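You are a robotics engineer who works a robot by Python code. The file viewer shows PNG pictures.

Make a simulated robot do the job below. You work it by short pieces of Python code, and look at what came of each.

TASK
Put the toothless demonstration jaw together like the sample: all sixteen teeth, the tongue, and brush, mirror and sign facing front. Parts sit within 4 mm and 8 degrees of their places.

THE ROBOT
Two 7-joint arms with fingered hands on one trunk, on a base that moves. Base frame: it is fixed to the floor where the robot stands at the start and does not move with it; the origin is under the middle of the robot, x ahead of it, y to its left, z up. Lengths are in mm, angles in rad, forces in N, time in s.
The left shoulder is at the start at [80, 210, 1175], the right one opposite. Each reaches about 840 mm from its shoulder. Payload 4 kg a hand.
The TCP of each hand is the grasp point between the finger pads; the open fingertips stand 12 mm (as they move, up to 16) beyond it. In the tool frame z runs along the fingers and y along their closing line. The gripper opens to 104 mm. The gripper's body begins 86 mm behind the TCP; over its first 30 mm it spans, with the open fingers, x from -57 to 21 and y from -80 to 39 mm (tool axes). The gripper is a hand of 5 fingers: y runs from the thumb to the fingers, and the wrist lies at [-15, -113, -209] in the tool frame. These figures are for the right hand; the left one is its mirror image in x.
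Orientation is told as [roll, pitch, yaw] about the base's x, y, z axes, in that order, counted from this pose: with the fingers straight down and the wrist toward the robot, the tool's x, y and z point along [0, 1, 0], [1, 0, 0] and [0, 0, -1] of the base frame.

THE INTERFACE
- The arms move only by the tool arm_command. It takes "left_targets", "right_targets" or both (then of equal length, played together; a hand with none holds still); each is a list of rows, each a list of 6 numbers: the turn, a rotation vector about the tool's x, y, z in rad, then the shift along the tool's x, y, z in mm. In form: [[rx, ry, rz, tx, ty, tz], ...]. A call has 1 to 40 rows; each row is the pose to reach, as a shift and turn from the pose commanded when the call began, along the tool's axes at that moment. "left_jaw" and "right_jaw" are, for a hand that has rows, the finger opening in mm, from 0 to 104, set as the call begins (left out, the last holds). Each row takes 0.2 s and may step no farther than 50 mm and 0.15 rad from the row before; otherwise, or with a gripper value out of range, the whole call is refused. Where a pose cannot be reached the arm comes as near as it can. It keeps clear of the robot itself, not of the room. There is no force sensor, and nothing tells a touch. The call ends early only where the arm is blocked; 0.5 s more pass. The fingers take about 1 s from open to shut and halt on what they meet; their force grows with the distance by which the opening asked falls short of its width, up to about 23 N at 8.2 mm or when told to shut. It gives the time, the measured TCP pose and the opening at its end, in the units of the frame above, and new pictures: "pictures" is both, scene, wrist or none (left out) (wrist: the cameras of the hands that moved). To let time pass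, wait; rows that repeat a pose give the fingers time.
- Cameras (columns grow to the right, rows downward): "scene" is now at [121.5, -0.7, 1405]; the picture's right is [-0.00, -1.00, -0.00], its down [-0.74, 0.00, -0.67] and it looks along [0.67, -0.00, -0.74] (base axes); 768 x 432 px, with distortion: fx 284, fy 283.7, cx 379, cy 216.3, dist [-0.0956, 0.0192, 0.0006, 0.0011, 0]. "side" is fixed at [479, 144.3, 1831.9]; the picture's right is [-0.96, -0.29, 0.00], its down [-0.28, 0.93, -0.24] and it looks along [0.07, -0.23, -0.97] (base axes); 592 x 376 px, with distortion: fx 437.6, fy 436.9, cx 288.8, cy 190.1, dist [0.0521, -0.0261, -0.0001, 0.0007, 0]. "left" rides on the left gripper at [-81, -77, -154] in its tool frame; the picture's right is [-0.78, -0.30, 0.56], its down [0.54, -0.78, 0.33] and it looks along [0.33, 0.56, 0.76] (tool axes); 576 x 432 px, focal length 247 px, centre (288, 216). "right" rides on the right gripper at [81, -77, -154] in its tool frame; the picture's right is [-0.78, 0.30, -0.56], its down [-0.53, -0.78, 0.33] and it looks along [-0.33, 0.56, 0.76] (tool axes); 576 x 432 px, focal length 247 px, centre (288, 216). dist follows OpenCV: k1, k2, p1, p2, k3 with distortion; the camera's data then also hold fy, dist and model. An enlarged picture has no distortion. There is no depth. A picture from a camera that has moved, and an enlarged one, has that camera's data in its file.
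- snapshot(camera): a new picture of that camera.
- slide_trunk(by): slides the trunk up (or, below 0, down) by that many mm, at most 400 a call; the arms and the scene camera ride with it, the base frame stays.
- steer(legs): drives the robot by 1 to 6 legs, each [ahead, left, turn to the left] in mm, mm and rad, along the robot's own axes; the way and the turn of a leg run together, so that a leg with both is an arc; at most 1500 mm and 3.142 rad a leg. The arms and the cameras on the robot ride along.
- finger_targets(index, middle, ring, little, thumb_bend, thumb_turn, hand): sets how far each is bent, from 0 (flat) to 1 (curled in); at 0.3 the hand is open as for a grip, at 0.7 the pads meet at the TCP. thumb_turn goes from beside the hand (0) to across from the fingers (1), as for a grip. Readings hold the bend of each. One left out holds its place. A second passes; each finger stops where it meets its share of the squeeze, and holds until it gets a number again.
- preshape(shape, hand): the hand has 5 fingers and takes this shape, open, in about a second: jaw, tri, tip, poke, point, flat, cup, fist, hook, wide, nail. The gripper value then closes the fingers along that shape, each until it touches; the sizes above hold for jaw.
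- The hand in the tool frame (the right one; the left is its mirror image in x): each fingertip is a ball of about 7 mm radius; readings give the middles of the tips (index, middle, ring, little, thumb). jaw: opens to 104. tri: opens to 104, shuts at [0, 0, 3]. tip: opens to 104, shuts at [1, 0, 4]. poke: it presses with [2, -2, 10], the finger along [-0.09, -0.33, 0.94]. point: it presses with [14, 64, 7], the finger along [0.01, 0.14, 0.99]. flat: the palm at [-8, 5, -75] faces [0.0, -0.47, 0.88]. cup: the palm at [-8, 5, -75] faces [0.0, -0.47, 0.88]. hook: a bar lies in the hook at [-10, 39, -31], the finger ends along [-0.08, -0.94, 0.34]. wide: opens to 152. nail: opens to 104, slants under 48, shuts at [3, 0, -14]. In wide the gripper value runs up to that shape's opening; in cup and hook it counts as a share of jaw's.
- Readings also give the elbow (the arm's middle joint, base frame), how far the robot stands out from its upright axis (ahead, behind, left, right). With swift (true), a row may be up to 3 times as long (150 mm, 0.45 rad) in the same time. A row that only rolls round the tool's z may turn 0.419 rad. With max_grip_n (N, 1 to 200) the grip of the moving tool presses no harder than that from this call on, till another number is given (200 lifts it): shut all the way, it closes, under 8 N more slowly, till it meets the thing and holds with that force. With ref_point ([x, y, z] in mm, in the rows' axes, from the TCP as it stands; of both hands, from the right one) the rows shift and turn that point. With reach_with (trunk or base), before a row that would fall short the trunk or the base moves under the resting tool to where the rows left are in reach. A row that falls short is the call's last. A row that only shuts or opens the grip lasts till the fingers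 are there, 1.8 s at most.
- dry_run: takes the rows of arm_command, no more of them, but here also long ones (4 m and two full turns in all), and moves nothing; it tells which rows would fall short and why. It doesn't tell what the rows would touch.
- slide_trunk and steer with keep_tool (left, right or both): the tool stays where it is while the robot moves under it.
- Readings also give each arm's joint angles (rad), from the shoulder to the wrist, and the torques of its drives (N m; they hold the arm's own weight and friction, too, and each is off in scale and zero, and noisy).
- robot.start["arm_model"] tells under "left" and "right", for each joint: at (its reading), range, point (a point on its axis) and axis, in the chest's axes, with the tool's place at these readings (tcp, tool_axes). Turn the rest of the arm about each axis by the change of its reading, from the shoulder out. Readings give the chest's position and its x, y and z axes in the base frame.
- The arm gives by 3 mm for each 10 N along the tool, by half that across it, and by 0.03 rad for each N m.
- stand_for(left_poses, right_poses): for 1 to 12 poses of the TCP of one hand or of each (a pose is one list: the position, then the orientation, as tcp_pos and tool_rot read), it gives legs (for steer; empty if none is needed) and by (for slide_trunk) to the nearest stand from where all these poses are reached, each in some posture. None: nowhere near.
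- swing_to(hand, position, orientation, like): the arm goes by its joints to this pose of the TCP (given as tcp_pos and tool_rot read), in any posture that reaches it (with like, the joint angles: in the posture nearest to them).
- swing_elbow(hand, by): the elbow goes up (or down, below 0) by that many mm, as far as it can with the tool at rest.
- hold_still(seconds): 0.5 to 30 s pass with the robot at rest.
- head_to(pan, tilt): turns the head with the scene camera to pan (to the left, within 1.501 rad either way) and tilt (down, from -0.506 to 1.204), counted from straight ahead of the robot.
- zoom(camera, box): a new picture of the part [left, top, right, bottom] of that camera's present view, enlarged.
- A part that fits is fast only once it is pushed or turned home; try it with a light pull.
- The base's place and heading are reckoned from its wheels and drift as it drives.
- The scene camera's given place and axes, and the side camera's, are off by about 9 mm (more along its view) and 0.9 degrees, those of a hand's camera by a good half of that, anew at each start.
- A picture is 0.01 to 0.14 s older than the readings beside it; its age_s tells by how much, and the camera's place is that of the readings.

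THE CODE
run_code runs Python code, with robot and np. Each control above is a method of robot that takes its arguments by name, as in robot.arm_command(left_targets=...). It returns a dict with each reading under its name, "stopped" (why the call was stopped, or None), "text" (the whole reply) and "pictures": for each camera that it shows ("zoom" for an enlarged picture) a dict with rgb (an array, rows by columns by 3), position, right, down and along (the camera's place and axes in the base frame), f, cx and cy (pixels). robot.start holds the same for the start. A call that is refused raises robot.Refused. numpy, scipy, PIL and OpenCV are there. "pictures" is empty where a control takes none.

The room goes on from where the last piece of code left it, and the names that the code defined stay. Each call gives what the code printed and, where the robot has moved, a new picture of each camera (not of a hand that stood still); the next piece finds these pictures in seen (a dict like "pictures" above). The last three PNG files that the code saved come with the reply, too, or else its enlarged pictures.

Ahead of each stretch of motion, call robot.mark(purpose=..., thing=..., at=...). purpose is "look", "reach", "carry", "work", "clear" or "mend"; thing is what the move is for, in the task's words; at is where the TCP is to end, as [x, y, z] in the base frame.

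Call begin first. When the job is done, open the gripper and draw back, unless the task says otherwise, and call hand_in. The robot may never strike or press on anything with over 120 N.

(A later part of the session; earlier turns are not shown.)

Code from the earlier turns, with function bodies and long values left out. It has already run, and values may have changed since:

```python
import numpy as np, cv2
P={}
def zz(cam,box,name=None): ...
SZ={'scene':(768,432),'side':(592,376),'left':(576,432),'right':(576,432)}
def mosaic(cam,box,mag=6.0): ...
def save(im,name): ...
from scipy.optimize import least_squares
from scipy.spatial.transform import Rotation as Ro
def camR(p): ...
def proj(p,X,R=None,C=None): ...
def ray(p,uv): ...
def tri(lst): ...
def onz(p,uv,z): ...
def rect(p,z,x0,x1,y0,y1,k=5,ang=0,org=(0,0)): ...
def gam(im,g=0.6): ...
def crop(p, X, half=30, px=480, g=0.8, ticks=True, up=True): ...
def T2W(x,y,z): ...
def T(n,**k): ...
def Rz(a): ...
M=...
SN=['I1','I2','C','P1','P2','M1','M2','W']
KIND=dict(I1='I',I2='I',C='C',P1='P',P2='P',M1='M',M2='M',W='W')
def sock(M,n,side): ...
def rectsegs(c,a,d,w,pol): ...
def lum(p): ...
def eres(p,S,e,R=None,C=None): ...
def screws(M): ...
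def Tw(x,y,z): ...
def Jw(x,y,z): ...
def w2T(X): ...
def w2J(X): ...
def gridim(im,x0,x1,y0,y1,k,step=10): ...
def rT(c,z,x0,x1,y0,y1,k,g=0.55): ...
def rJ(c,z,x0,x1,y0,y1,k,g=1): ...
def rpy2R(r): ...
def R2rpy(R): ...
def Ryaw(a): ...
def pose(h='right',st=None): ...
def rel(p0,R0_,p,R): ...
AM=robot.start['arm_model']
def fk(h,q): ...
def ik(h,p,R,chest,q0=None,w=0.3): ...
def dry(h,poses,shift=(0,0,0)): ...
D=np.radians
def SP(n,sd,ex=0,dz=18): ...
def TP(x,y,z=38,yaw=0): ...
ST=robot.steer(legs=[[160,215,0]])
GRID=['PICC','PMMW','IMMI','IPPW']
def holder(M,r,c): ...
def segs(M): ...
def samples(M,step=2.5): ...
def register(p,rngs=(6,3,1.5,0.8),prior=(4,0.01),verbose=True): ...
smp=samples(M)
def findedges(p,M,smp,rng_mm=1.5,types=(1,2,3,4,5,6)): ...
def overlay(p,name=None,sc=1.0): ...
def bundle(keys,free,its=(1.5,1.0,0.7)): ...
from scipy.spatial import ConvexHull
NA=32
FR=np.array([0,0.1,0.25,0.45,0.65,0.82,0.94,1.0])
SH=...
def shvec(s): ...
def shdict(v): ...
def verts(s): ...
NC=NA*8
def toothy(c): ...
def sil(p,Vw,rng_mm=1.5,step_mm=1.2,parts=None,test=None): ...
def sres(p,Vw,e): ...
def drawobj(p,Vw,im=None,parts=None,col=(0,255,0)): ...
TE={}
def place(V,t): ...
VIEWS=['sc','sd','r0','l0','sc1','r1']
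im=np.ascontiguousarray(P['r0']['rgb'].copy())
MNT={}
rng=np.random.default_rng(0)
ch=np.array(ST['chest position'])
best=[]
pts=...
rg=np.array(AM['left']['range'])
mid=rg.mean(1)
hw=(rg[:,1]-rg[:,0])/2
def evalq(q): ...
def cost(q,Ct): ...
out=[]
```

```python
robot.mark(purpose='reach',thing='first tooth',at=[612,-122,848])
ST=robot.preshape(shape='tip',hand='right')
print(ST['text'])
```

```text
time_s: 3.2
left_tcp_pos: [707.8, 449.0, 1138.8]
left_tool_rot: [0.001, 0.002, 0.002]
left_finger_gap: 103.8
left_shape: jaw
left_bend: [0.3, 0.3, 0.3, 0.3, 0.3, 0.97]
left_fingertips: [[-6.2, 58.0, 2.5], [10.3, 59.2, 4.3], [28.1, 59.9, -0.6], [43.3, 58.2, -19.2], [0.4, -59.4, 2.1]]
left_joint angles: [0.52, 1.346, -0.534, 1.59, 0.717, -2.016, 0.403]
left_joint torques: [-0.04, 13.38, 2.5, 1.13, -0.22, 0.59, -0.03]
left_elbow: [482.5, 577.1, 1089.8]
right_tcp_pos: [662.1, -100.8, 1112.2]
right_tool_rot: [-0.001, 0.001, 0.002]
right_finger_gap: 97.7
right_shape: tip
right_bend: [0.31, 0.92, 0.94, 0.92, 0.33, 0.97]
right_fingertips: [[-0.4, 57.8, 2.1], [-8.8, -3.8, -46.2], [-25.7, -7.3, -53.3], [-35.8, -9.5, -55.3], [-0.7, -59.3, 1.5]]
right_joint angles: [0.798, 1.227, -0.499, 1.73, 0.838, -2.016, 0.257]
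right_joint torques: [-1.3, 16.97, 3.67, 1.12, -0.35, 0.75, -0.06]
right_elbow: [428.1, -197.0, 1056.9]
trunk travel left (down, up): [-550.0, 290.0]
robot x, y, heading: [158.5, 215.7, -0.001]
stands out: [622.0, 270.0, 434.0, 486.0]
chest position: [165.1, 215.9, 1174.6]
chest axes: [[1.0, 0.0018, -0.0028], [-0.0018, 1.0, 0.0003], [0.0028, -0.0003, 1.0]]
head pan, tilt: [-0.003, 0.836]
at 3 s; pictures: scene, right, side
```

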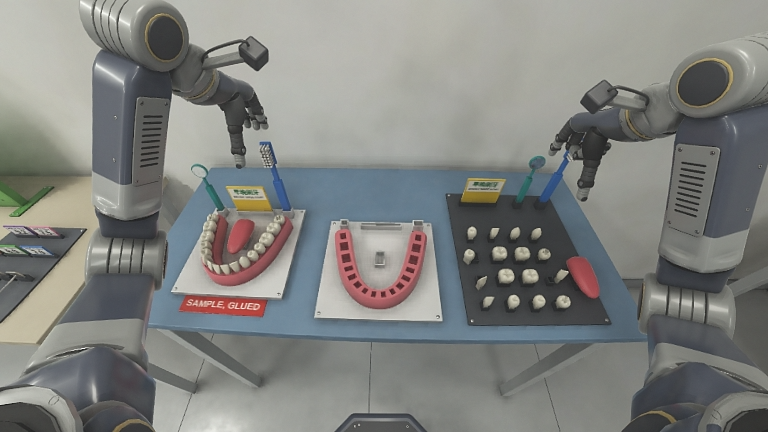

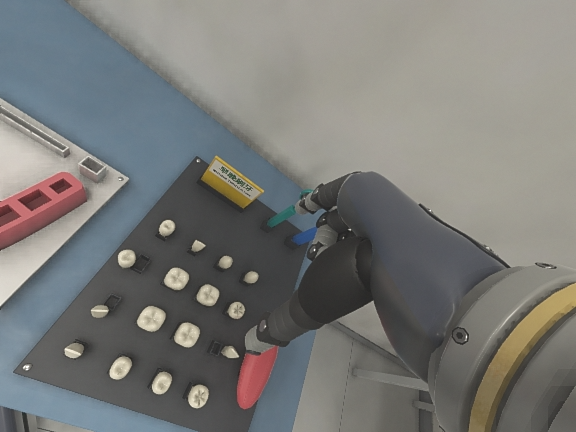

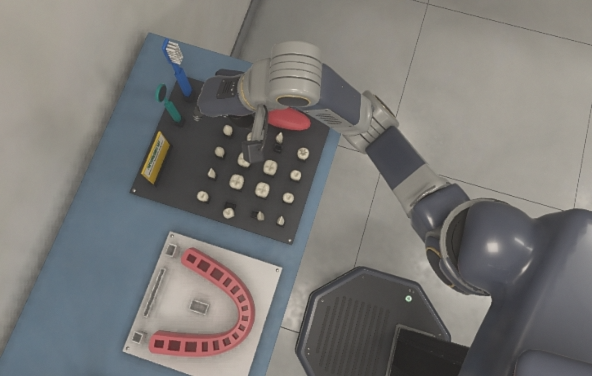

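```python
from scipy.spatial.transform import Slerp
CMD={'right':(np.array([662.7,-100.4,1111.8]),rpy2R([0,0,0.001])),'left':(np.array([708.3,448.9,1137.5]),rpy2R([0,0,0.001]))}
LOG=[]
def plan(h,wps,v=42,w=0.14,blend=25,n=None):
    W=[CMD[h]]+[(np.array(p,float),R) for p,R in wps]
    ps=np.array([p for p,_ in W]); K=len(W); sl=Slerp(np.arange(K),Ro.from_matrix(np.array([R for _,R in W])))
    ln=np.linalg.norm(np.diff(ps,axis=0),axis=1); lin=lambda u: np.stack([np.interp(u,np.arange(K),ps[:,i]) for i in range(3)],-1)
    u=np.linspace(0,K-1,200*(K-1)+1); X=lin(u)
    for k in range(1,K-1):
        b=blend[k-1] if np.ndim(blend) else blend
        a0=min(0.5,b/max(ln[k-1],1e-6)); a1=min(0.5,b/max(ln[k],1e-6))
        if a0+a1<1e-6: continue
        m=(u>=k-a0)&(u<=k+a1); t=np.where(u[m]<k,(u[m]-k+a0)/(2*a0),0.5+(u[m]-k)/(2*a1))[:,None]
        X[m]=(1-t)**2*lin(k-a0)+2*t*(1-t)*ps[k]+t**2*lin(k+a1)
    Rs=sl(u); dth=(Rs[:-1].inv()*Rs[1:]).magnitude(); dp=np.linalg.norm(np.diff(X,axis=0),axis=1)
    vv=np.array(v,float)[np.minimum(u[:-1].astype(int),K-2)] if np.ndim(v) else v
    cum=np.r_[0,np.cumsum(np.maximum(np.maximum(dp/vv,dth/w),1e-9))]; Tt=cum[-1]
    N=n or int(np.ceil(Tt+1.0 if Tt>1 else Tt+0.5))
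    sp=np.ones(N)
    if N>=3: sp[0]=sp[-1]=0.5
    s_=np.cumsum(sp)/sp.sum()*Tt; uu=np.clip(np.interp(s_,cum,u),0,K-1); uu[-1]=K-1
    return [(np.array([np.interp(a,u,X[:,i]) for i in range(3)]),sl(a).as_matrix()) for a in uu]
def run(right=None,left=None,show=True,**kw):
    global ST
    args=dict(kw)
    for h,pl in (('right',right),('left',left)):
        if pl: args[h+'_targets']=[rel(*CMD[h],p,R) for p,R in pl]
    ST=robot.arm_command(**args)
    for h,pl in (('right',right),('left',left)):
        if pl:
            CMD[h]=pl[-1]; p,R=pose(h); q=np.array(ST[h+'_joint angles']); rg=np.array(AM[h]['range'])
            LOG.append((h,CMD[h],ST))
            if show: print(h,len(pl),'rows t',ST['time_s'],'cmd',CMD[h][0],'read-cmd',p-CMD[h][0],np.degrees(Ro.from_matrix(R@CMD[h][1].T).as_rotvec()),'gap',ST[h+'_finger_gap'],'tips',ST[h+'_fingertips'][0],ST[h+'_fingertips'][4],'margin %.2f'%np.minimum(q-rg[:,0],rg[:,1]-q).min(),'elbow',ST[h+'_elbow'])
    if ST['stopped']: print('STOPPED',ST['stopped'],'\n',ST['text'][:500])
    return ST
pl=plan('left',[((640,490,1060),rpy2R([-0.15,-0.02,-0.2])),((600,525,952),rpy2R([-0.33,-0.03,-0.4]))],v=35,blend=60)
tgt=np.r_[TE[1,3][:2]+[-2,-1],905]
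pr=plan('right',[(tgt,Ryaw(M['ta']))],v=35,n=len(pl))
print(robot.dry_run(left_targets=[rel(*CMD['left'],p,R) for p,R in pl],right_targets=[rel(*CMD['right'],p,R) for p,R in pr])['text'][:200])
robot.mark(purpose='reach',thing='wisdom tooth',at=list(tgt-[0,0,58]))
run(right=pr,left=pl,right_jaw=42)
print(ST['text'])
```

```text
every row is in reach
left fingertips at the last pose, as now bent (base frame): [[649.0, 496.0, 953.0], [656.0, 510.0, 947.0], [663.0, 526.0, 945.0], [668.0, 546.0, 958.0], [543.0, 547.0, 949.0]]
ri
right 8 rows t 8.3 cmd [ 671.21 -181.37  905.  ] read-cmd [-0.51 -2.03  1.2 ] [0.   0.11 0.22] gap 40.2 tips [0.0, 27.6, 4.5] [-0.1, -29.5, 3.0] margin 0.55 elbow [304.2, -184.0, 952.6]
left 8 rows t 8.3 cmd [600. 525. 952.] read-cmd [-2.8 -0.1 -0.6] [0.03 0.36 0.17] gap 103.8 tips [-6.2, 58.0, 2.5] [0.4, -59.4, 2.1] margin 0.29 elbow [293.0, 616.2, 948.6]
time_s: 8.3
left_tcp_pos: [597.2, 524.9, 951.4]
left_tool_rot: [-0.332, -0.024, -0.397]
left_finger_gap: 103.8
left_shape: jaw
left_bend: [0.3, 0.3, 0.3, 0.3, 0.3, 0.97]
left_fingertips: [[-6.2, 58.0, 2.5], [10.3, 59.2, 4.3], [28.1, 59.9, -0.6], [43.3, 58.2, -19.2], [0.4, -59.4, 2.1]]
left_joint angles: [1.239, 0.757, -0.778, 1.742, 1.253, -1.721, -0.227]
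left_joint torques: [-0.15, 9.89, 3.24, 3.03, 0.7, 0.55, -0.05]
left_elbow: [293.0, 616.2, 948.6]
right_tcp_pos: [670.7, -183.4, 906.2]
right_tool_rot: [0.0, 0.002, -0.021]
right_finger_gap: 40.2
right_shape: tip
right_bend: [0.54, 0.93, 0.95, 0.96, 0.55, 1.0]
right_fingertips: [[0.0, 27.6, 4.5], [-9.2, -4.7, -46.5], [-24.5, -7.0, -54.2], [-35.7, -8.4, -62.2], [-0.1, -29.5, 3.0]]
right_joint angles: [1.182, 0.771, -0.867, 1.653, 0.714, -1.459, -0.068]
right_joint torques: [-1.15, 14.86, 4.37, 3.9, 0.05, 0.73, -0.01]
right_elbow: [304.2, -184.0, 952.6]
left joints allow a turn about the tool's z of: [2.618, -3.316]
right joints allow a turn about the tool's z of: [1.396, -2.793]
trunk travel left (down, up): [-550.0, 290.0]
robot x, y, heading: [158.5, 215.7, -0.001]
stands out: [558.0, 270.0, 480.0, 468.0]
chest position: [163.2, 216.4, 1174.8]
chest axes: [[1.0, 0.0019, -0.0021], [-0.0019, 1.0, 0.0], [0.0021, 0.0, 1.0]]
head pan, tilt: [-0.003, 0.836]
at 8 s; pictures: scene, right, left, side
```

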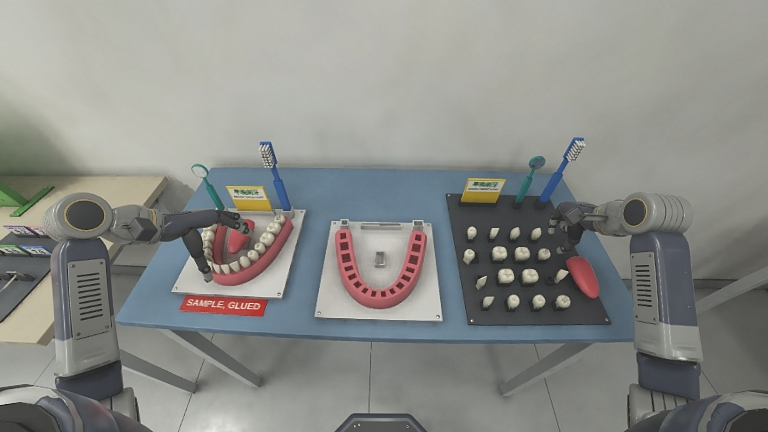

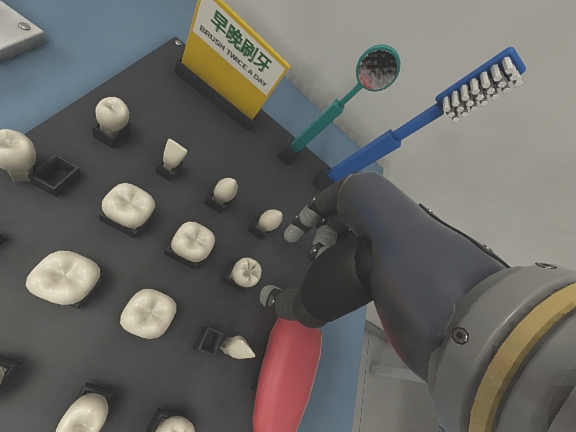

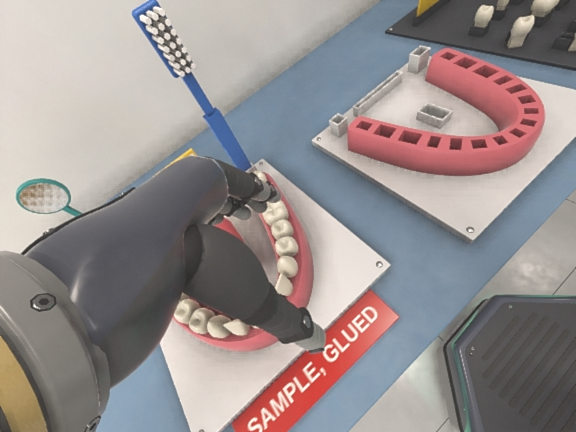

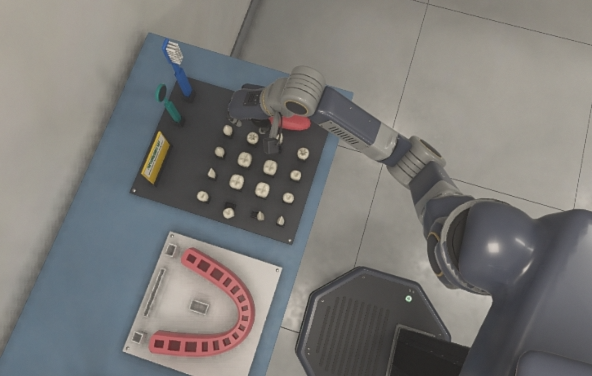

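```python
ONTRAY=set(TE); SEATED={}
VV={k:verts(SH[k]) for k in SH}
def kindof(k): return GRID[k[0]][k[1]]
def landmarks():
    return [(place(VV[kindof(k)],TE[k]),k in [(1,0),(2,0),(2,3)]) for k in ONTRAY]+[(V,False) for V in SEATED.values()]
def register(p,rngs=(6,3,1.5,0.8),prior=(4,0.01),verbose=True,teeth=True):
    S=segs(M); Rp,Cp=p['R'].copy(),p['C'].copy(); x=np.zeros(6); LM=landmarks() if teeth else []
    for rg in rngs:
        e=findedges(p,M,smp,rg,types=(1,2,3,4) if rg>1.6 else (1,2,3,4,6))
        Xs=[];U=[];N=[];Wt=[]
        for Vw,loose in LM:
            s_=sil(p,Vw,rg,2.0); k=(s_['part']==0)|loose
            if k.sum()>5:
                Xs.append((Vw[s_['i']]*(1-s_['t'][:,None])+Vw[s_['j']]*s_['t'][:,None])[k]);U.append(s_['uv'][k]);N.append(s_['n'][k]);Wt.append(np.full(k.sum(),1/max(1,s_['ppm']*0.25)))
        Xs,U,N,Wt=[np.concatenate(a) if len(a) else np.zeros(sh) for a,sh in ((Xs,(0,3)),(U,(0,2)),(N,(0,2)),(Wt,(0,)))]
        def f(x):
            R=Ro.from_rotvec(x[3:]).as_matrix()@Rp; C=Cp+x[:3]
            return np.r_[eres(p,S,e,R,C) if len(e['uv']) else [],((proj(p,Xs,R,C)-U)*N).sum(1)*Wt,x[:3]/prior[0],x[3:]/prior[1]]
        sol=least_squares(f,x,x_scale=[1,1,1,.002,.002,.002],loss='cauchy' if rg<4 else 'soft_l1',f_scale=max(0.7,rg*0.9)); x=sol.x
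        p['R']=Ro.from_rotvec(x[3:]).as_matrix()@Rp; p['C']=Cp+x[:3]
    rr=sol.fun[:-6]
    if verbose: print('reg',p.get('cam'),np.bincount(e['ty'],minlength=7)[1:],len(U),'med %.2f'%np.median(np.abs(rr)),'inl %.2f'%np.mean(np.abs(rr)<1.2),x[:3],np.degrees(x[3:]))
    return x
def like(p,q):
    p['R']=camR(p)@camR(q).T@q['R']; p['C']=p['position']+camR(p)@camR(q).T@(q['C']-q['position']); return p
P['r2']=like(mosaic('right',[0,0,420,432],4),P['r1']); register(P['r2']); P['r2']['cmd']=CMD['right']; P['r2']['st']=ST
P['l2']=like(mosaic('left',[300,0,576,245]),P['l1']); register(P['l2'],(10,6,3,1.5,0.8))
P['sc2']=like(mosaic('scene',[420,170,625,330]),P['sc1']); register(P['sc2'],(3,1.5,0.8))
P['sd2']=like(mosaic('side',[180,90,330,245]),P['sd1']); register(P['sd2'],(3,1.5,0.8))
X=CMD['right'][0]
save(np.hstack([crop(P[k],X,60,640,1,up=True if k!='sd2' else [1,0,0])['rgb'] for k in ['r2','sc2','sd2']]),'a.png')
for k in ['r1','r2']: print(k,P[k]['C']-P[k]['position'],np.degrees(Ro.from_matrix(P[k]['R']@camR(P[k]).T).as_rotvec()))
p,R=CMD['right']; print(P['r2']['C']-(p+R@MNT['right'][0]),np.degrees(Ro.from_matrix(P['r2']['R']@(R@MNT['right'][1]).T).as_rotvec()))
```

```text
reg right [ 0 29  0  3  0  0] 461 med 0.21 inl 0.98 [-0.97 -1.75 -3.7 ] [-0.02  0.04  0.06]
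reg left [376  10  23  19   0 182] 133 med 0.34 inl 0.88 [-2.2   7.09 -0.54] [0.02 0.22 0.02]
reg scene [ 0 26 60 32  0 11] 555 med 0.13 inl 0.99 [-0.   -0.27 -0.16] [ 0.02 -0.01  0.  ]
reg side [ 0  0 49  8  0  0] 524 med 0.14 inl 1.00 [ 0.93 -2.64  0.88] [0.15 0.06 0.  ]
r1 [ 0.7  -0.73  5.34] [-0.1  -0.48  0.11]
r2 [-0.29 -2.5   1.65] [-0.12 -0.43  0.18]
[-0.44 -3.42  3.55] [-0.13 -0.42  0.42]
at 8 s; pictures: a.png
```

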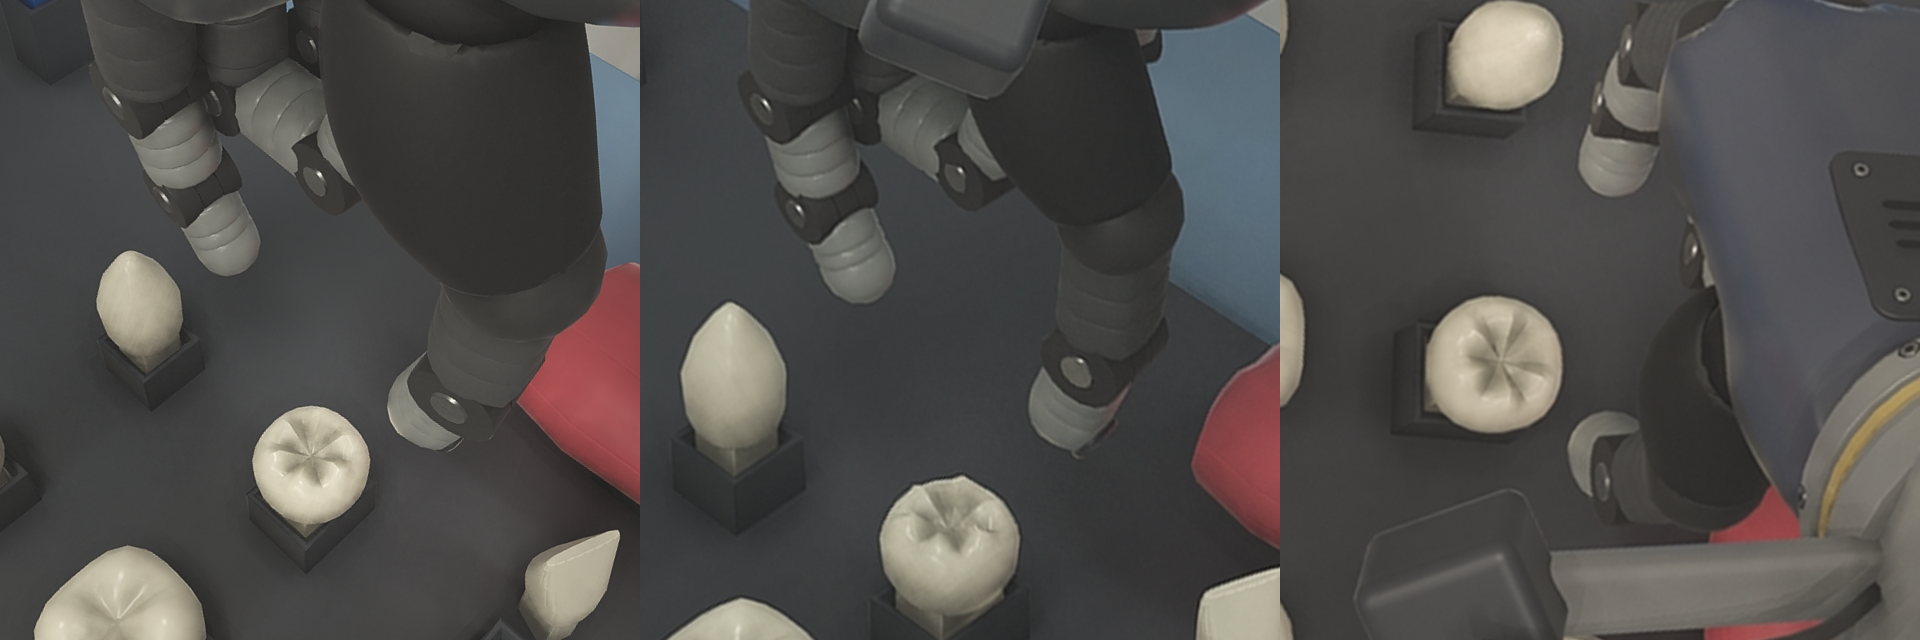

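```python
cr={k:crop(P[k],X,60,640,1,up=True if k!='sd2' else [1,0,0]) for k in ['r2','sc2','sd2']}
tipI=tri([(cr['r2'],(228,245)),(cr['sc2'],(218,267)),(cr['sd2'],(335,160))]); tipT=tri([(cr['r2'],(428,411)),(cr['sc2'],(431,411)),(cr['sd2'],(332,454))])
print(tipI,tipT)
def fitball(c,r,views,axis):
    for rg in (1.5,1.0):
        obs_=[]
        for p in views:
            a=c-p['C']; d=np.linalg.norm(a); a/=d; e1=axis-a*(axis@a); e1/=np.linalg.norm(e1); e2=np.cross(a,e1)
            for th in np.radians(np.arange(-80,81,6)):
                n_=np.cos(th)*e1+np.sin(th)*e2; ss=np.arange(-rg-0.6,rg+0.61,0.05); uv=proj(p,c+n_*(r+ss[:,None])).astype(np.float32)
                col=cv2.remap(lum(p),uv[None,:,0],uv[None,:,1],cv2.INTER_CUBIC)[0].mean(1); g=-np.gradient(col); j=g[12:-12].argmax()+12
                if col[j-10]>95 and col[j+10]<90: obs_.append((p['C'],ray(p,uv[j])[1]))
        Cs=np.array([o[0] for o in obs_]); Ds=np.array([o[1] for o in obs_])
        s_=least_squares(lambda x:np.linalg.norm(np.cross(x[:3]-Cs,Ds),axis=1)-x[3],np.r_[c,r],loss='cauchy',f_scale=0.2); c,r=s_.x[:3],s_.x[3]
    return c,r,len(obs_),np.median(np.abs(s_.fun))
vw=[P[k] for k in ['r2','sc2','sd2']]
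bi=fitball(tipI,6.8,vw,np.array([-0.5,0,-0.85])); bt=fitball(tipT,7.8,vw,np.array([0.6,0,-0.8])); print(bi,bt)
p,R=CMD['right']
for b,i in ((bi,0),(bt,4)): print('seen - commanded',b[0]-(p+R@ST['right_fingertips'][i]))
# sample: seat heights
def near(p,X,h=25): return crop(p,X,h,400,1)
Xs=np.array([628,540,880.]); cc=[near(P[k],Xs,50) for k in ['sc','sc1','l1']]; save(np.hstack([c['rgb'] for c in cc]),'a.png')
```

```text
[ 705.07 -188.44  892.82] [ 648.19 -187.64  891.96]
(array([ 705.03, -188.35,  893.19]), np.float64(6.9300363858570515), 56, np.float64(0.09343239017223182)) (array([ 647.89, -187.01,  894.55]), np.float64(8.044078197164716), 65, np.float64(0.09293821130380575))
seen - commanded [ 6.23 -6.29 -7.31]
seen - commanded [ 6.17 -6.27 -7.45]
at 8 s; pictures: a.png
```

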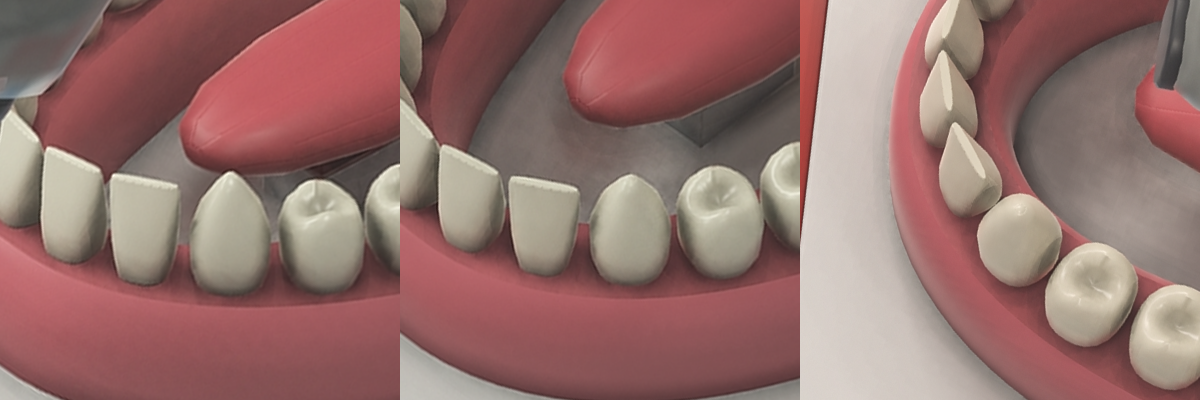

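```python
p,R=CMD['right']; OFF=np.array([6.2,-6.28,-7.38])
HE=(R.T@(P['r2']['C']-(p+OFF)),R.T@P['r2']['R']); print(HE[0])
def toolpose(pic): Rt=pic['R']@HE[1].T; return pic['C']-Rt@HE[0],Rt
pt,Rt=toolpose(P['r1']); print('r1',pt-[662.7,-100.4,1111.8],np.degrees(R2rpy(Rt)))
fl,fr,br=[onz(P['sc1'],np.array(u,float),822.4) for u in [(88,989),(762,1008),(908,507)]]
so=(fl+br)/2; sa=np.arctan2(*(br-fr)[[1,0]]); print(so,np.degrees(sa),np.linalg.norm(fl-fr),np.linalg.norm(br-fr))
x=np.r_[so[0],so[1],sa,[836.6]*5]; KI='ICPMW'
def sampV(x):
    out=[]
    for n in SN:
        for sg in (1,-1):
            c=np.r_[x[0],x[1],0]+Rz(x[2])@np.array([M[n+'x'],sg*M[n+'y'],x[3+KI.index(KIND[n])]]); out.append(VV[KIND[n]]@Rz(x[2]+sg*M[n+'a']).T+c)
    return out
for rg in (2.5,1.5,0.8):
    Vs=sampV(x); E=[(i,c,sil(P[c],V,rg,parts=[np.arange(NC)])) for i,V in enumerate(Vs) for c in ['sc1','l1','sc']]
    def f(x):
        Vs=sampV(x); return np.concatenate([sres(P[c],Vs[i],e) for i,c,e in E])
    s_=least_squares(f,x,loss='cauchy',f_scale=rg*0.3,x_scale='jac'); x=s_.x
print(x,np.degrees(x[2]),np.median(np.abs(s_.fun)),'depth below gum',M['jz']-x[3:]); SAMP=x
im=np.ascontiguousarray(P['sc1']['rgb'].copy())
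for V in sampV(x): drawobj(P['sc1'],V,im,parts=[np.arange(NC)])
save(cv2.resize(im[490:940,230:860],None,fx=1.6,fy=1.6,interpolation=cv2.INTER_CUBIC),'a.png')
```

```text
[  83.7   -83.71 -164.93]
r1 [ 7.78 -2.62 -5.81] [-0.04  0.05 -0.19]
[708.43 578.6  822.4 ] -1.3850225449547264 256.13486003126474 255.6011842572619
[708.66 578.67  -0.02 835.46 835.51 835.47 835.47 835.68] -1.415956616990909 0.1006930053781795 depth below gum [21.14 21.09 21.13 21.14 20.92]
at 8 s; pictures: a.png
```

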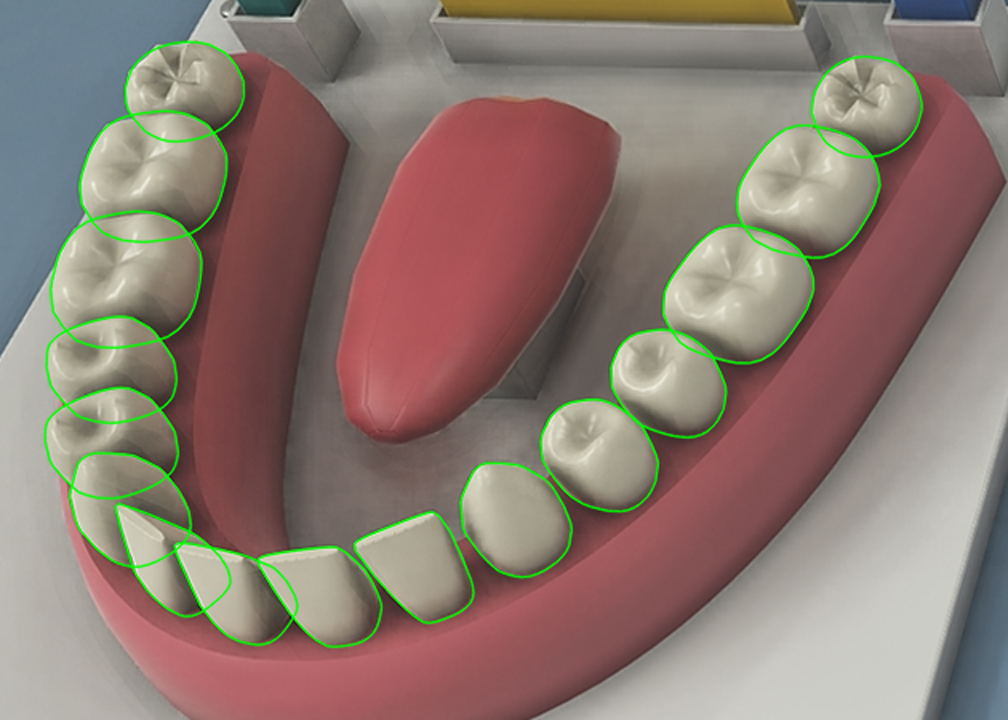

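```python
pt,Rt=toolpose(P['r2'])
def tt(**k):
    X=tri([(cr[c],uv) for c,uv in k.items()]); return (X-pt)@Rt
print('thumb last joint screw',tt(r2=(447,408),sc2=(436,372),sd2=(323,486)))
print('index last joint screw',tt(r2=(162,198),sc2=(157,212),sd2=(318,106)))
print('index mid joint screw',tt(r2=(113,101),sc2=(121,105),sd2=(345,47)))
print('middle last joint screw',tt(r2=(316,180),sc2=(318,175),sd2=(409,252)))
print('thumb nail end',tt(r2=(447,451),sc2=(437,458)))
```

```text
thumb last joint screw [  8.65 -39.09 -17.4 ]
index last joint screw [  9.73  33.83 -12.24]
index mid joint screw [ 13.16  38.91 -37.23]
middle last joint screw [ -2.04   2.53 -32.73]
thumb nail end [  3.24 -36.04   9.74]
at 8 s; pictures: none, as the robot has not moved
```

```python
PIN=np.array([0,-0.4,3.8]); GZ=dict(W=30.5,M=31,P=32,C=32,I=30.5)
OFFS=[]
def look(box=(60,130,400,432),mag=4,rngs=(4,2,1.2,0.7),verbose=True):
    global OFF,PIC,TOOL
    p=mosaic('right',list(box),mag); c,R=CMD['right']; p['R']=R@HE[1]; p['C']=c+OFF+R@HE[0]
    register(p,rngs,verbose=verbose); TOOL=toolpose(p); OFF=TOOL[0]-c; dr=Ro.from_matrix(TOOL[1]@R.T).as_rotvec()
    OFFS.append((c,R2rpy(R)[2],OFF.copy(),dr)); PIC=p
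    if verbose: print('TCP',TOOL[0],'off',OFF,'rot err deg',np.degrees(dr))
    return p
def grasp_pose(k,up=0):
    R=Ryaw(TE[k][2] if k in [(1,0),(2,0),(2,3)] else M['ta']); return np.r_[TE[k][:2],M['tz']+GZ[kindof(k)]+up]-R@PIN,R
K=(1,3); g,Rg=grasp_pose(K)
run(right=plan('right',[(g-OFF+[0,0,25],Rg),(g-OFF,Rg)],v=20,blend=12))
look(); print('error',TOOL[0]-g)
save(crop(PIC,g,45,700,1)['rgb'],'a.png')
```

```text
right 4 rows t 9.6 cmd [ 667.41 -174.1   856.77] read-cmd [-0.71 -2.7   3.93] [0.   0.17 0.22] gap 40.2 tips [0.0, 27.6, 4.5] [-0.1, -29.5, 3.0] margin 0.64 elbow [288.3, -157.6, 928.7]
reg right [0 5 0 0 0 0] 296 med 0.28 inl 0.98 [-0.07  0.38  0.46] [ 0.05  0.07 -0.02]
TCP [ 673.32 -179.9   849.68] off [ 5.91 -5.79 -7.09] rot err deg [ 0.05  0.07 -0.02]
error [-0.29  0.49  0.29]
at 10 s; pictures: scene, right, side, a.png
```

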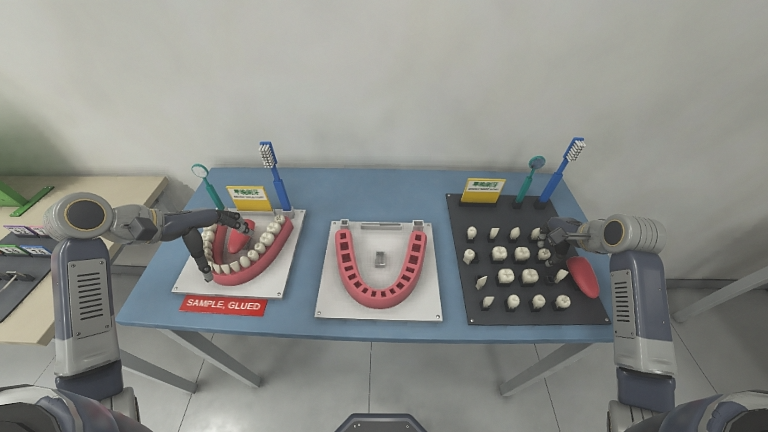

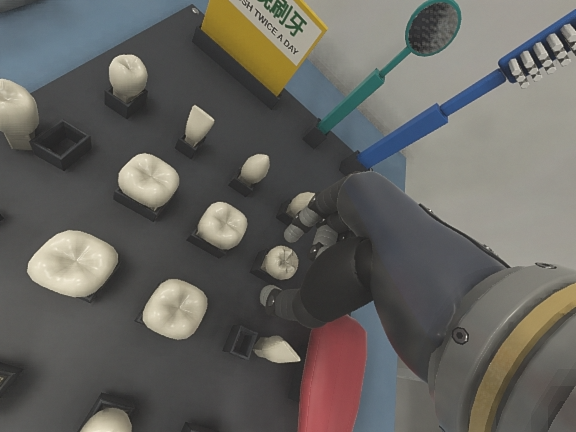

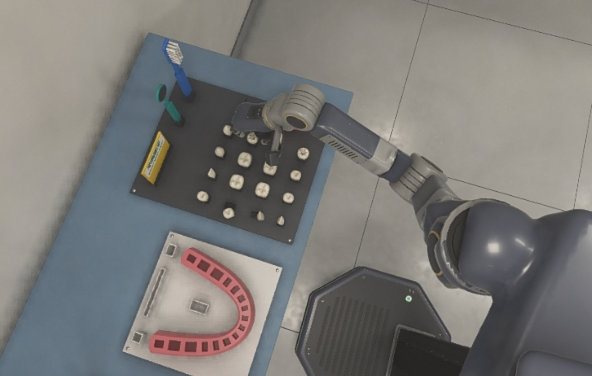

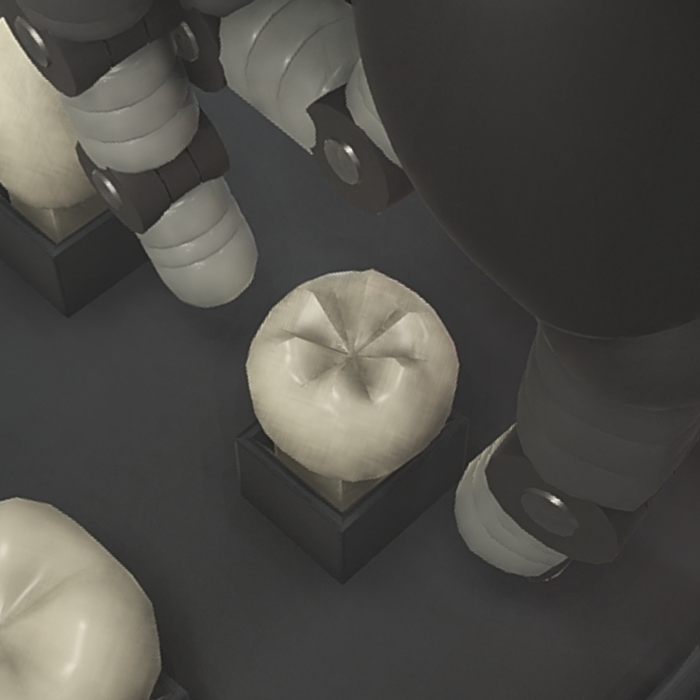

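```python
run(right=[CMD['right']],right_jaw=0,max_grip_n=12)
ONTRAY.discard(K); look()
c=crop(PIC,g,45,700,1); print(ST['right_bend'])
save(drawobj(c,place(VV['W'],TE[K])),'a.png')
```

```text
right 1 rows t 11.1 cmd [ 667.41 -174.1   856.77] read-cmd [-0.71 -2.5   4.13] [0.   0.17 0.22] gap 20.5 tips [-0.1, 15.8, 3.8] [0.1, -18.9, 3.2] margin 0.64 elbow [288.3, -157.6, 928.7]
reg right [0 5 0 0 0 0] 268 med 0.28 inl 0.99 [0.3  0.27 0.4 ] [-0.02  0.09 -0.01]
TCP [ 673.36 -179.69  849.98] off [ 5.95 -5.58 -6.79] rot err deg [-0.02  0.09 -0.01]
[0.63, 0.96, 0.98, 0.99, 0.61, 1.0]
at 11 s; pictures: scene, right, side, a.png
```

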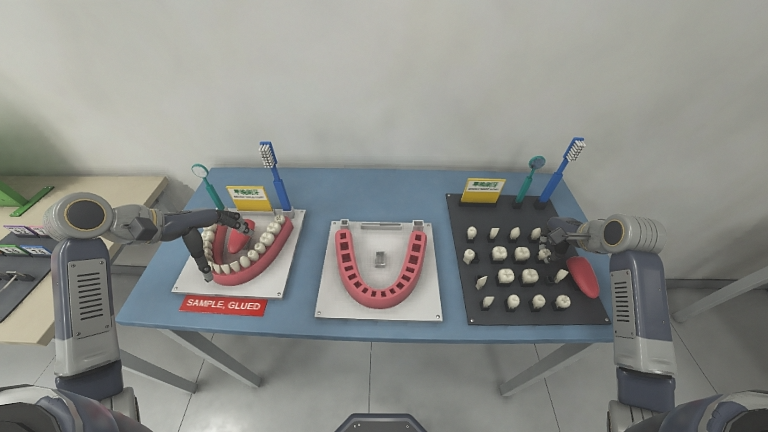

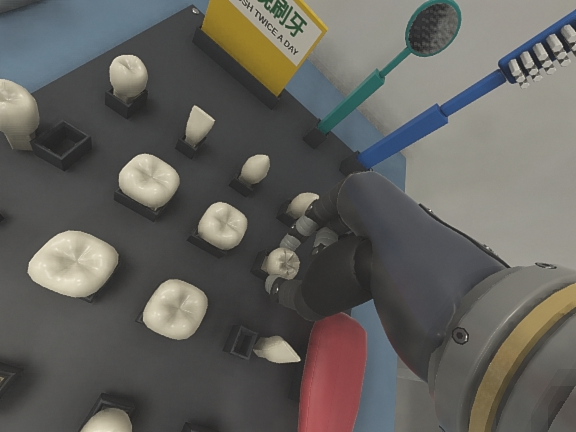

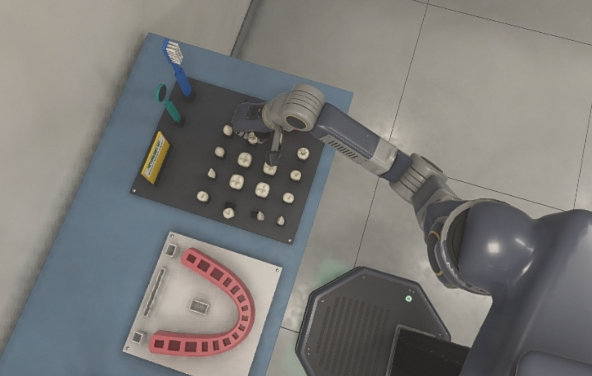

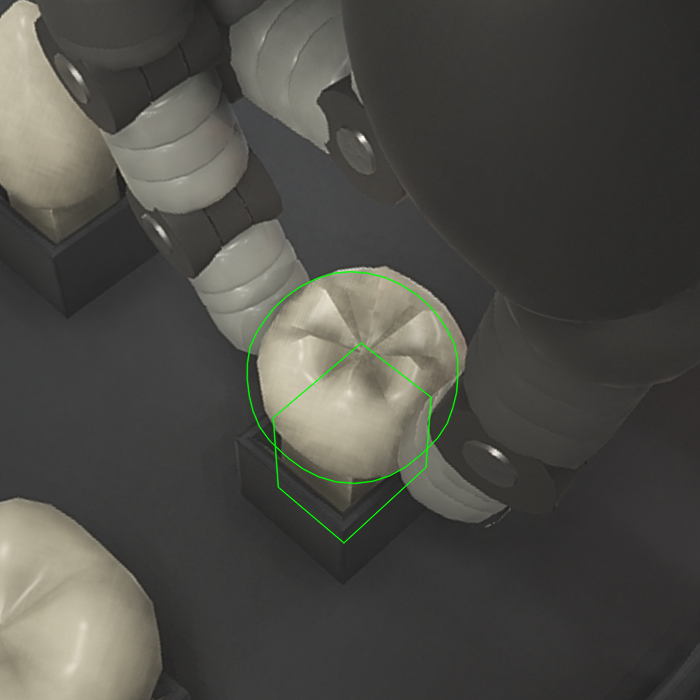

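```python
SEAT=M['jz']-21.1
def target(n,sd):
    c,a=sock(M,n,sd)
    if sd=='L' and n in ('W','M2','M1','P2','P1','C'): a+=np.pi
    return np.r_[c[:2],SEAT],Rz(a)
def held_nominal(k,g,Rg):
    Ro_=Rz(TE[k][2] if k in [(1,0),(2,0),(2,3)] else M['ta']); return Rg.T@(np.r_[TE[k][:2],M['tz']]-g),Rg.T@Ro_
def tool_for(held,X,Rw):
    R=Rw@held[1].T; return X-R@held[0],R
HELD=held_nominal(K,g,Rg); TG=('W','R')
X,Rw=target(*TG); hp,hR=tool_for(HELD,X+[0,0,21.1+10],Rw)
c0,R_=CMD['right']
robot.mark(purpose='carry',thing='wisdom tooth',at=list(hp-OFF-[0,0,31]))
run(right=plan('right',[(c0+[0,0,25],R_),(c0+[0,0,85],R_),(hp-OFF+[0,0,45],hR),(hp-OFF,hR)],v=[16,35,45,22],blend=[5,35,25]))
look(rngs=(6,3,1.5,0.7))
def box_around(p,cam,X,half):
    W,H=SZ[cam]; f0={'scene':284,'side':437.6,'left':246.6}[cam]; c0={'scene':(379,216.3),'side':(288.8,190.1),'left':(288,216)}[cam]
    q=(np.array([X+[a,b,c] for a in(-half,half) for b in(-half,half) for c in(-15,45)])-p['C'])@p['R']; u=q[:,:2]/q[:,2:]*f0+c0
    return [max(0,u[:,0].min()),max(0,u[:,1].min()),min(W,u[:,0].max()),min(H,u[:,1].max())]
def others(verbose=True):
    global OL,OS
    OL=mosaic('left',[330,20,560,160]); OL['R'],OL['C']=P['l2']['R'].copy(),P['l2']['C'].copy(); register(OL,(2,1.2,0.7),prior=(1.5,0.003),verbose=verbose)
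    OS=mosaic('scene',[322,205,450,325]); OS['R'],OS['C']=P['sc2']['R'].copy(),P['sc2']['C'].copy(); register(OS,(2,1.2,0.7),prior=(1.5,0.003),verbose=verbose)
others()
Xo=TOOL[0]+TOOL[1]@HELD[0]; Vw=VV['W']@(TOOL[1]@HELD[1]).T+Xo
save(np.hstack([drawobj(c,Vw) for c in [crop(p,Xo+[0,0,12],40,600,1) for p in (PIC,OL,OS)]]),'a.png')
```

```text
right 16 rows t 14.9 cmd [709.32 136.17 907.69] read-cmd [-0.12  0.13  0.01] [0.16 0.2  0.07] gap 19.8 tips [-0.1, 15.8, 3.8] [0.1, -18.9, 3.2] margin 0.54 elbow [456.3, -120.4, 1007.7]
reg right [191   1  21  16   0 119] 11 med 0.19 inl 0.96 [ 1.34  6.29 -2.53] [ 0.32  0.14 -0.36]
TCP [716.61 137.17 898.49] off [ 7.29  0.99 -9.2 ] rot err deg [ 0.32  0.14 -0.36]
reg left [373   3  21  13   0 180] 54 med 0.35 inl 0.89 [0.42 0.39 0.02] [-0.08 -0.    0.01]
reg scene [365   0   3  65   0 150] 0 med 0.16 inl 0.95 [0.91 1.74 0.72] [-0.08  0.09 -0.05]
at 15 s; pictures: scene, right, side, a.png
```

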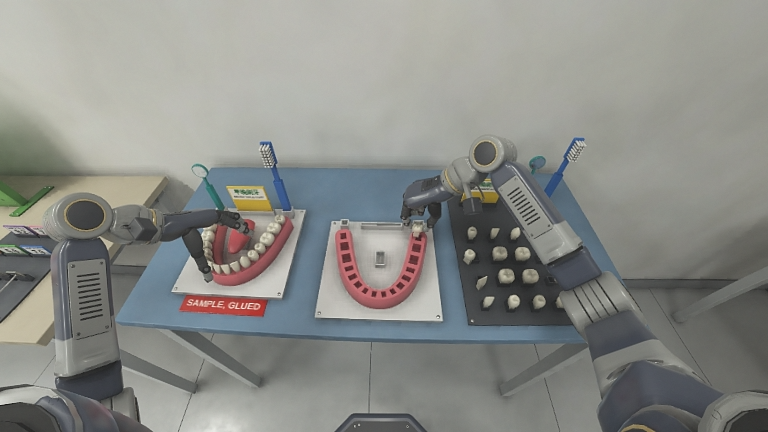

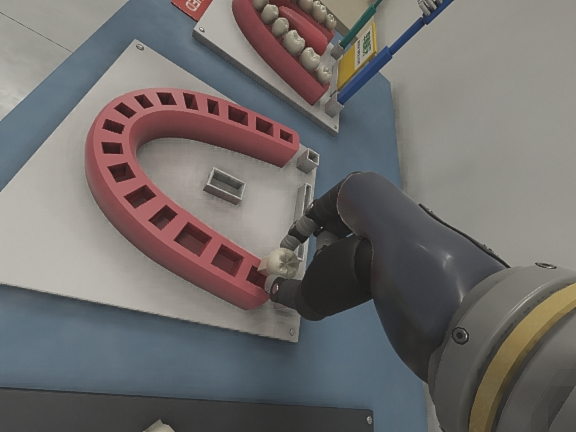

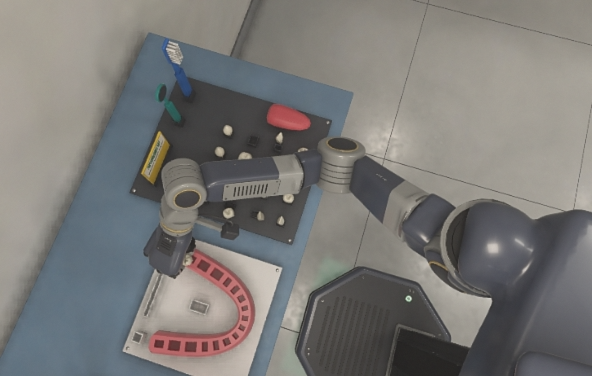

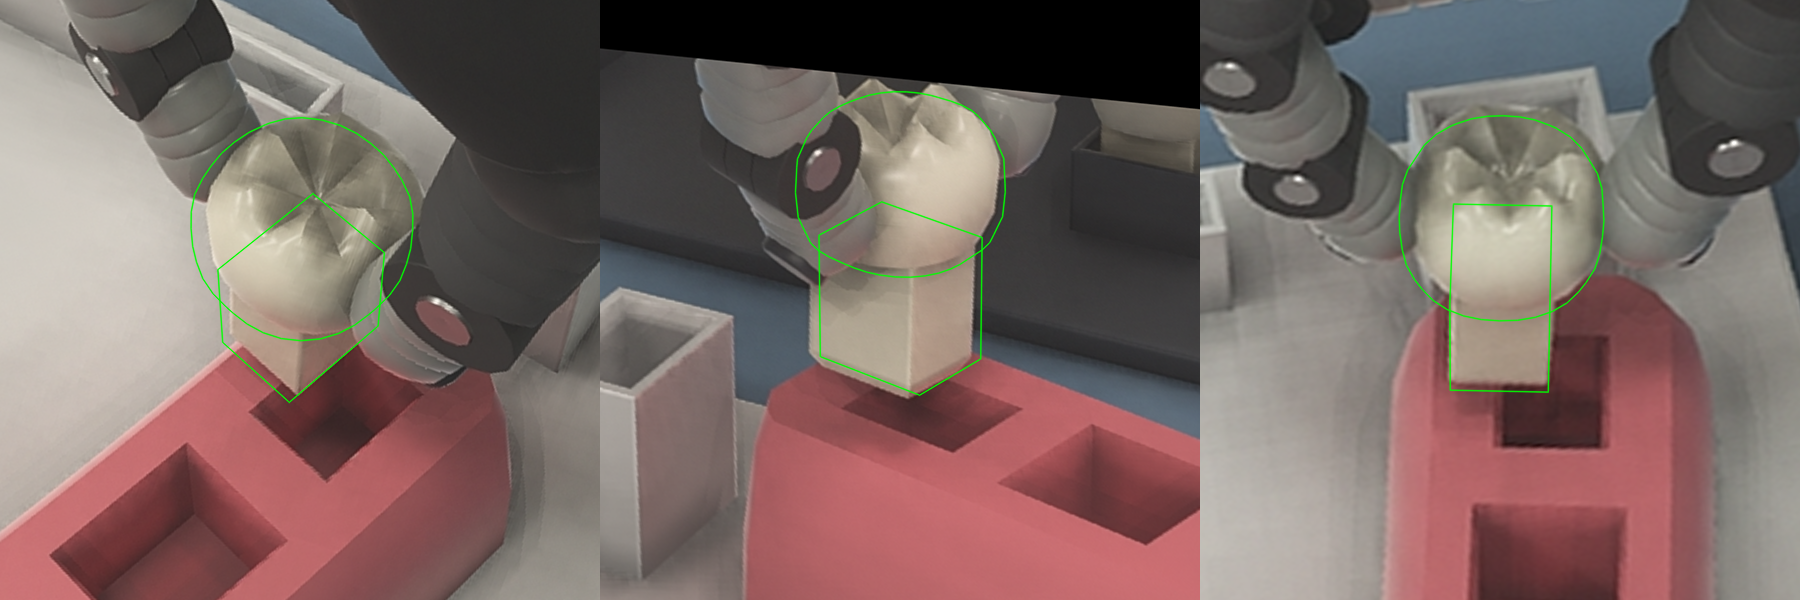

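```python
def toothy(c):
    c=np.maximum(c,1); return (c[...,0]>80)&(c[...,2]/c[...,1]<0.94)&(c[...,0]/c[...,1]<1.24)&(c[...,0]/c[...,1]>0.93)
def fitobj(V,X,Rw,views,rngs=(3,2,1.2,0.7),parts=None,test=None,piv=(0,0,25),pri=(3,0.15),wpart=(0.6,1.0)):
    piv=np.array(piv,float); c0=X+Rw@piv; x=np.zeros(6)
    mk=lambda x:(V-piv)@(Ro.from_rotvec(x[3:]).as_matrix()@Rw).T+c0+x[:3]
    for rg in rngs:
        E=[sil(p,mk(x),rg,0.8,parts,test) for p in views]
        def f(x):
            Vw=mk(x); return np.concatenate([sres(p,Vw,e)*np.array(wpart)[e['part']]/0.15 for p,e in zip(views,E)]+[x[:3]/pri[0],x[3:]/pri[1]])
        sol=least_squares(f,x,loss='cauchy',f_scale=max(1,rg*2),x_scale=[1,1,1,.03,.03,.03]); x=sol.x
    Rn=Ro.from_rotvec(x[3:]).as_matrix()@Rw; sd_=np.sqrt(np.diag(np.linalg.inv(sol.jac.T@sol.jac)))
    return c0+x[:3]-Rn@piv,Rn,E,(np.median(np.abs(sol.fun))*0.15,sd_[:3],np.degrees(sd_[3:]))
def showfit(V,X,Rw,views,E=None,half=32,px=440,parts=None,at=(0,0,15),name='a.png'):
    Vw=V@Rw.T+X; ims=[]
    for n_,p in enumerate(views):
        c=crop(p,X+Rw@np.array(at,float),half,px,1); im=drawobj(c,Vw,parts=parts)
        if E is not None and len(E[n_]['i']):
            o,d=ray(p,E[n_]['uv'])
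            for u in proj(c,o+d*300): cv2.circle(im,(int(u[0]),int(u[1])),1,(0,0,255),-1)
        ims.append(im)
    save(np.hstack(ims),name)
def report(X,Rw,tX,tR):
    e=Ro.from_matrix(tR.T@Rw).as_rotvec(); print('root vs seat (socket axes)',tR.T@(X-tX),'tilt/turn deg',np.degrees(e))
SH['W'].update(z1=40.5,a=np.array([9.5,12.1,13.2,13.4,12.8,11.2,9.5,7.5]),b=np.array([10,12.1,13.2,13.4,12.8,11.2,9.5,7.5])); VV['W']=verts(SH['W'])
Xo,Rw,E,q=fitobj(VV['W'],TOOL[0]+TOOL[1]@HELD[0],TOOL[1]@HELD[1],[PIC,OL,OS]); print(q,[len(e['i']) for e in E])
report(Xo,Rw,*target(*TG)); print('in hand',TOOL[1].T@(Xo-TOOL[0])-HELD[0],np.degrees(Ro.from_matrix(TOOL[1].T@Rw@HELD[1].T).as_rotvec()))
showfit(VV['W'],Xo,Rw,[PIC,OL,OS],E,px=600)
```

```text
(np.float64(0.10927285659999333), array([0.05, 0.04, 0.07]), array([0.15, 0.16, 0.32])) [68, 77, 106]
root vs seat (socket axes) [ 7.36 -1.21 28.57] tilt/turn deg [ 0.97 -3.06  0.58]
in hand [-1.43  0.49  0.11] [-2.78  0.77 -0.95]
at 15 s; pictures: a.png
```

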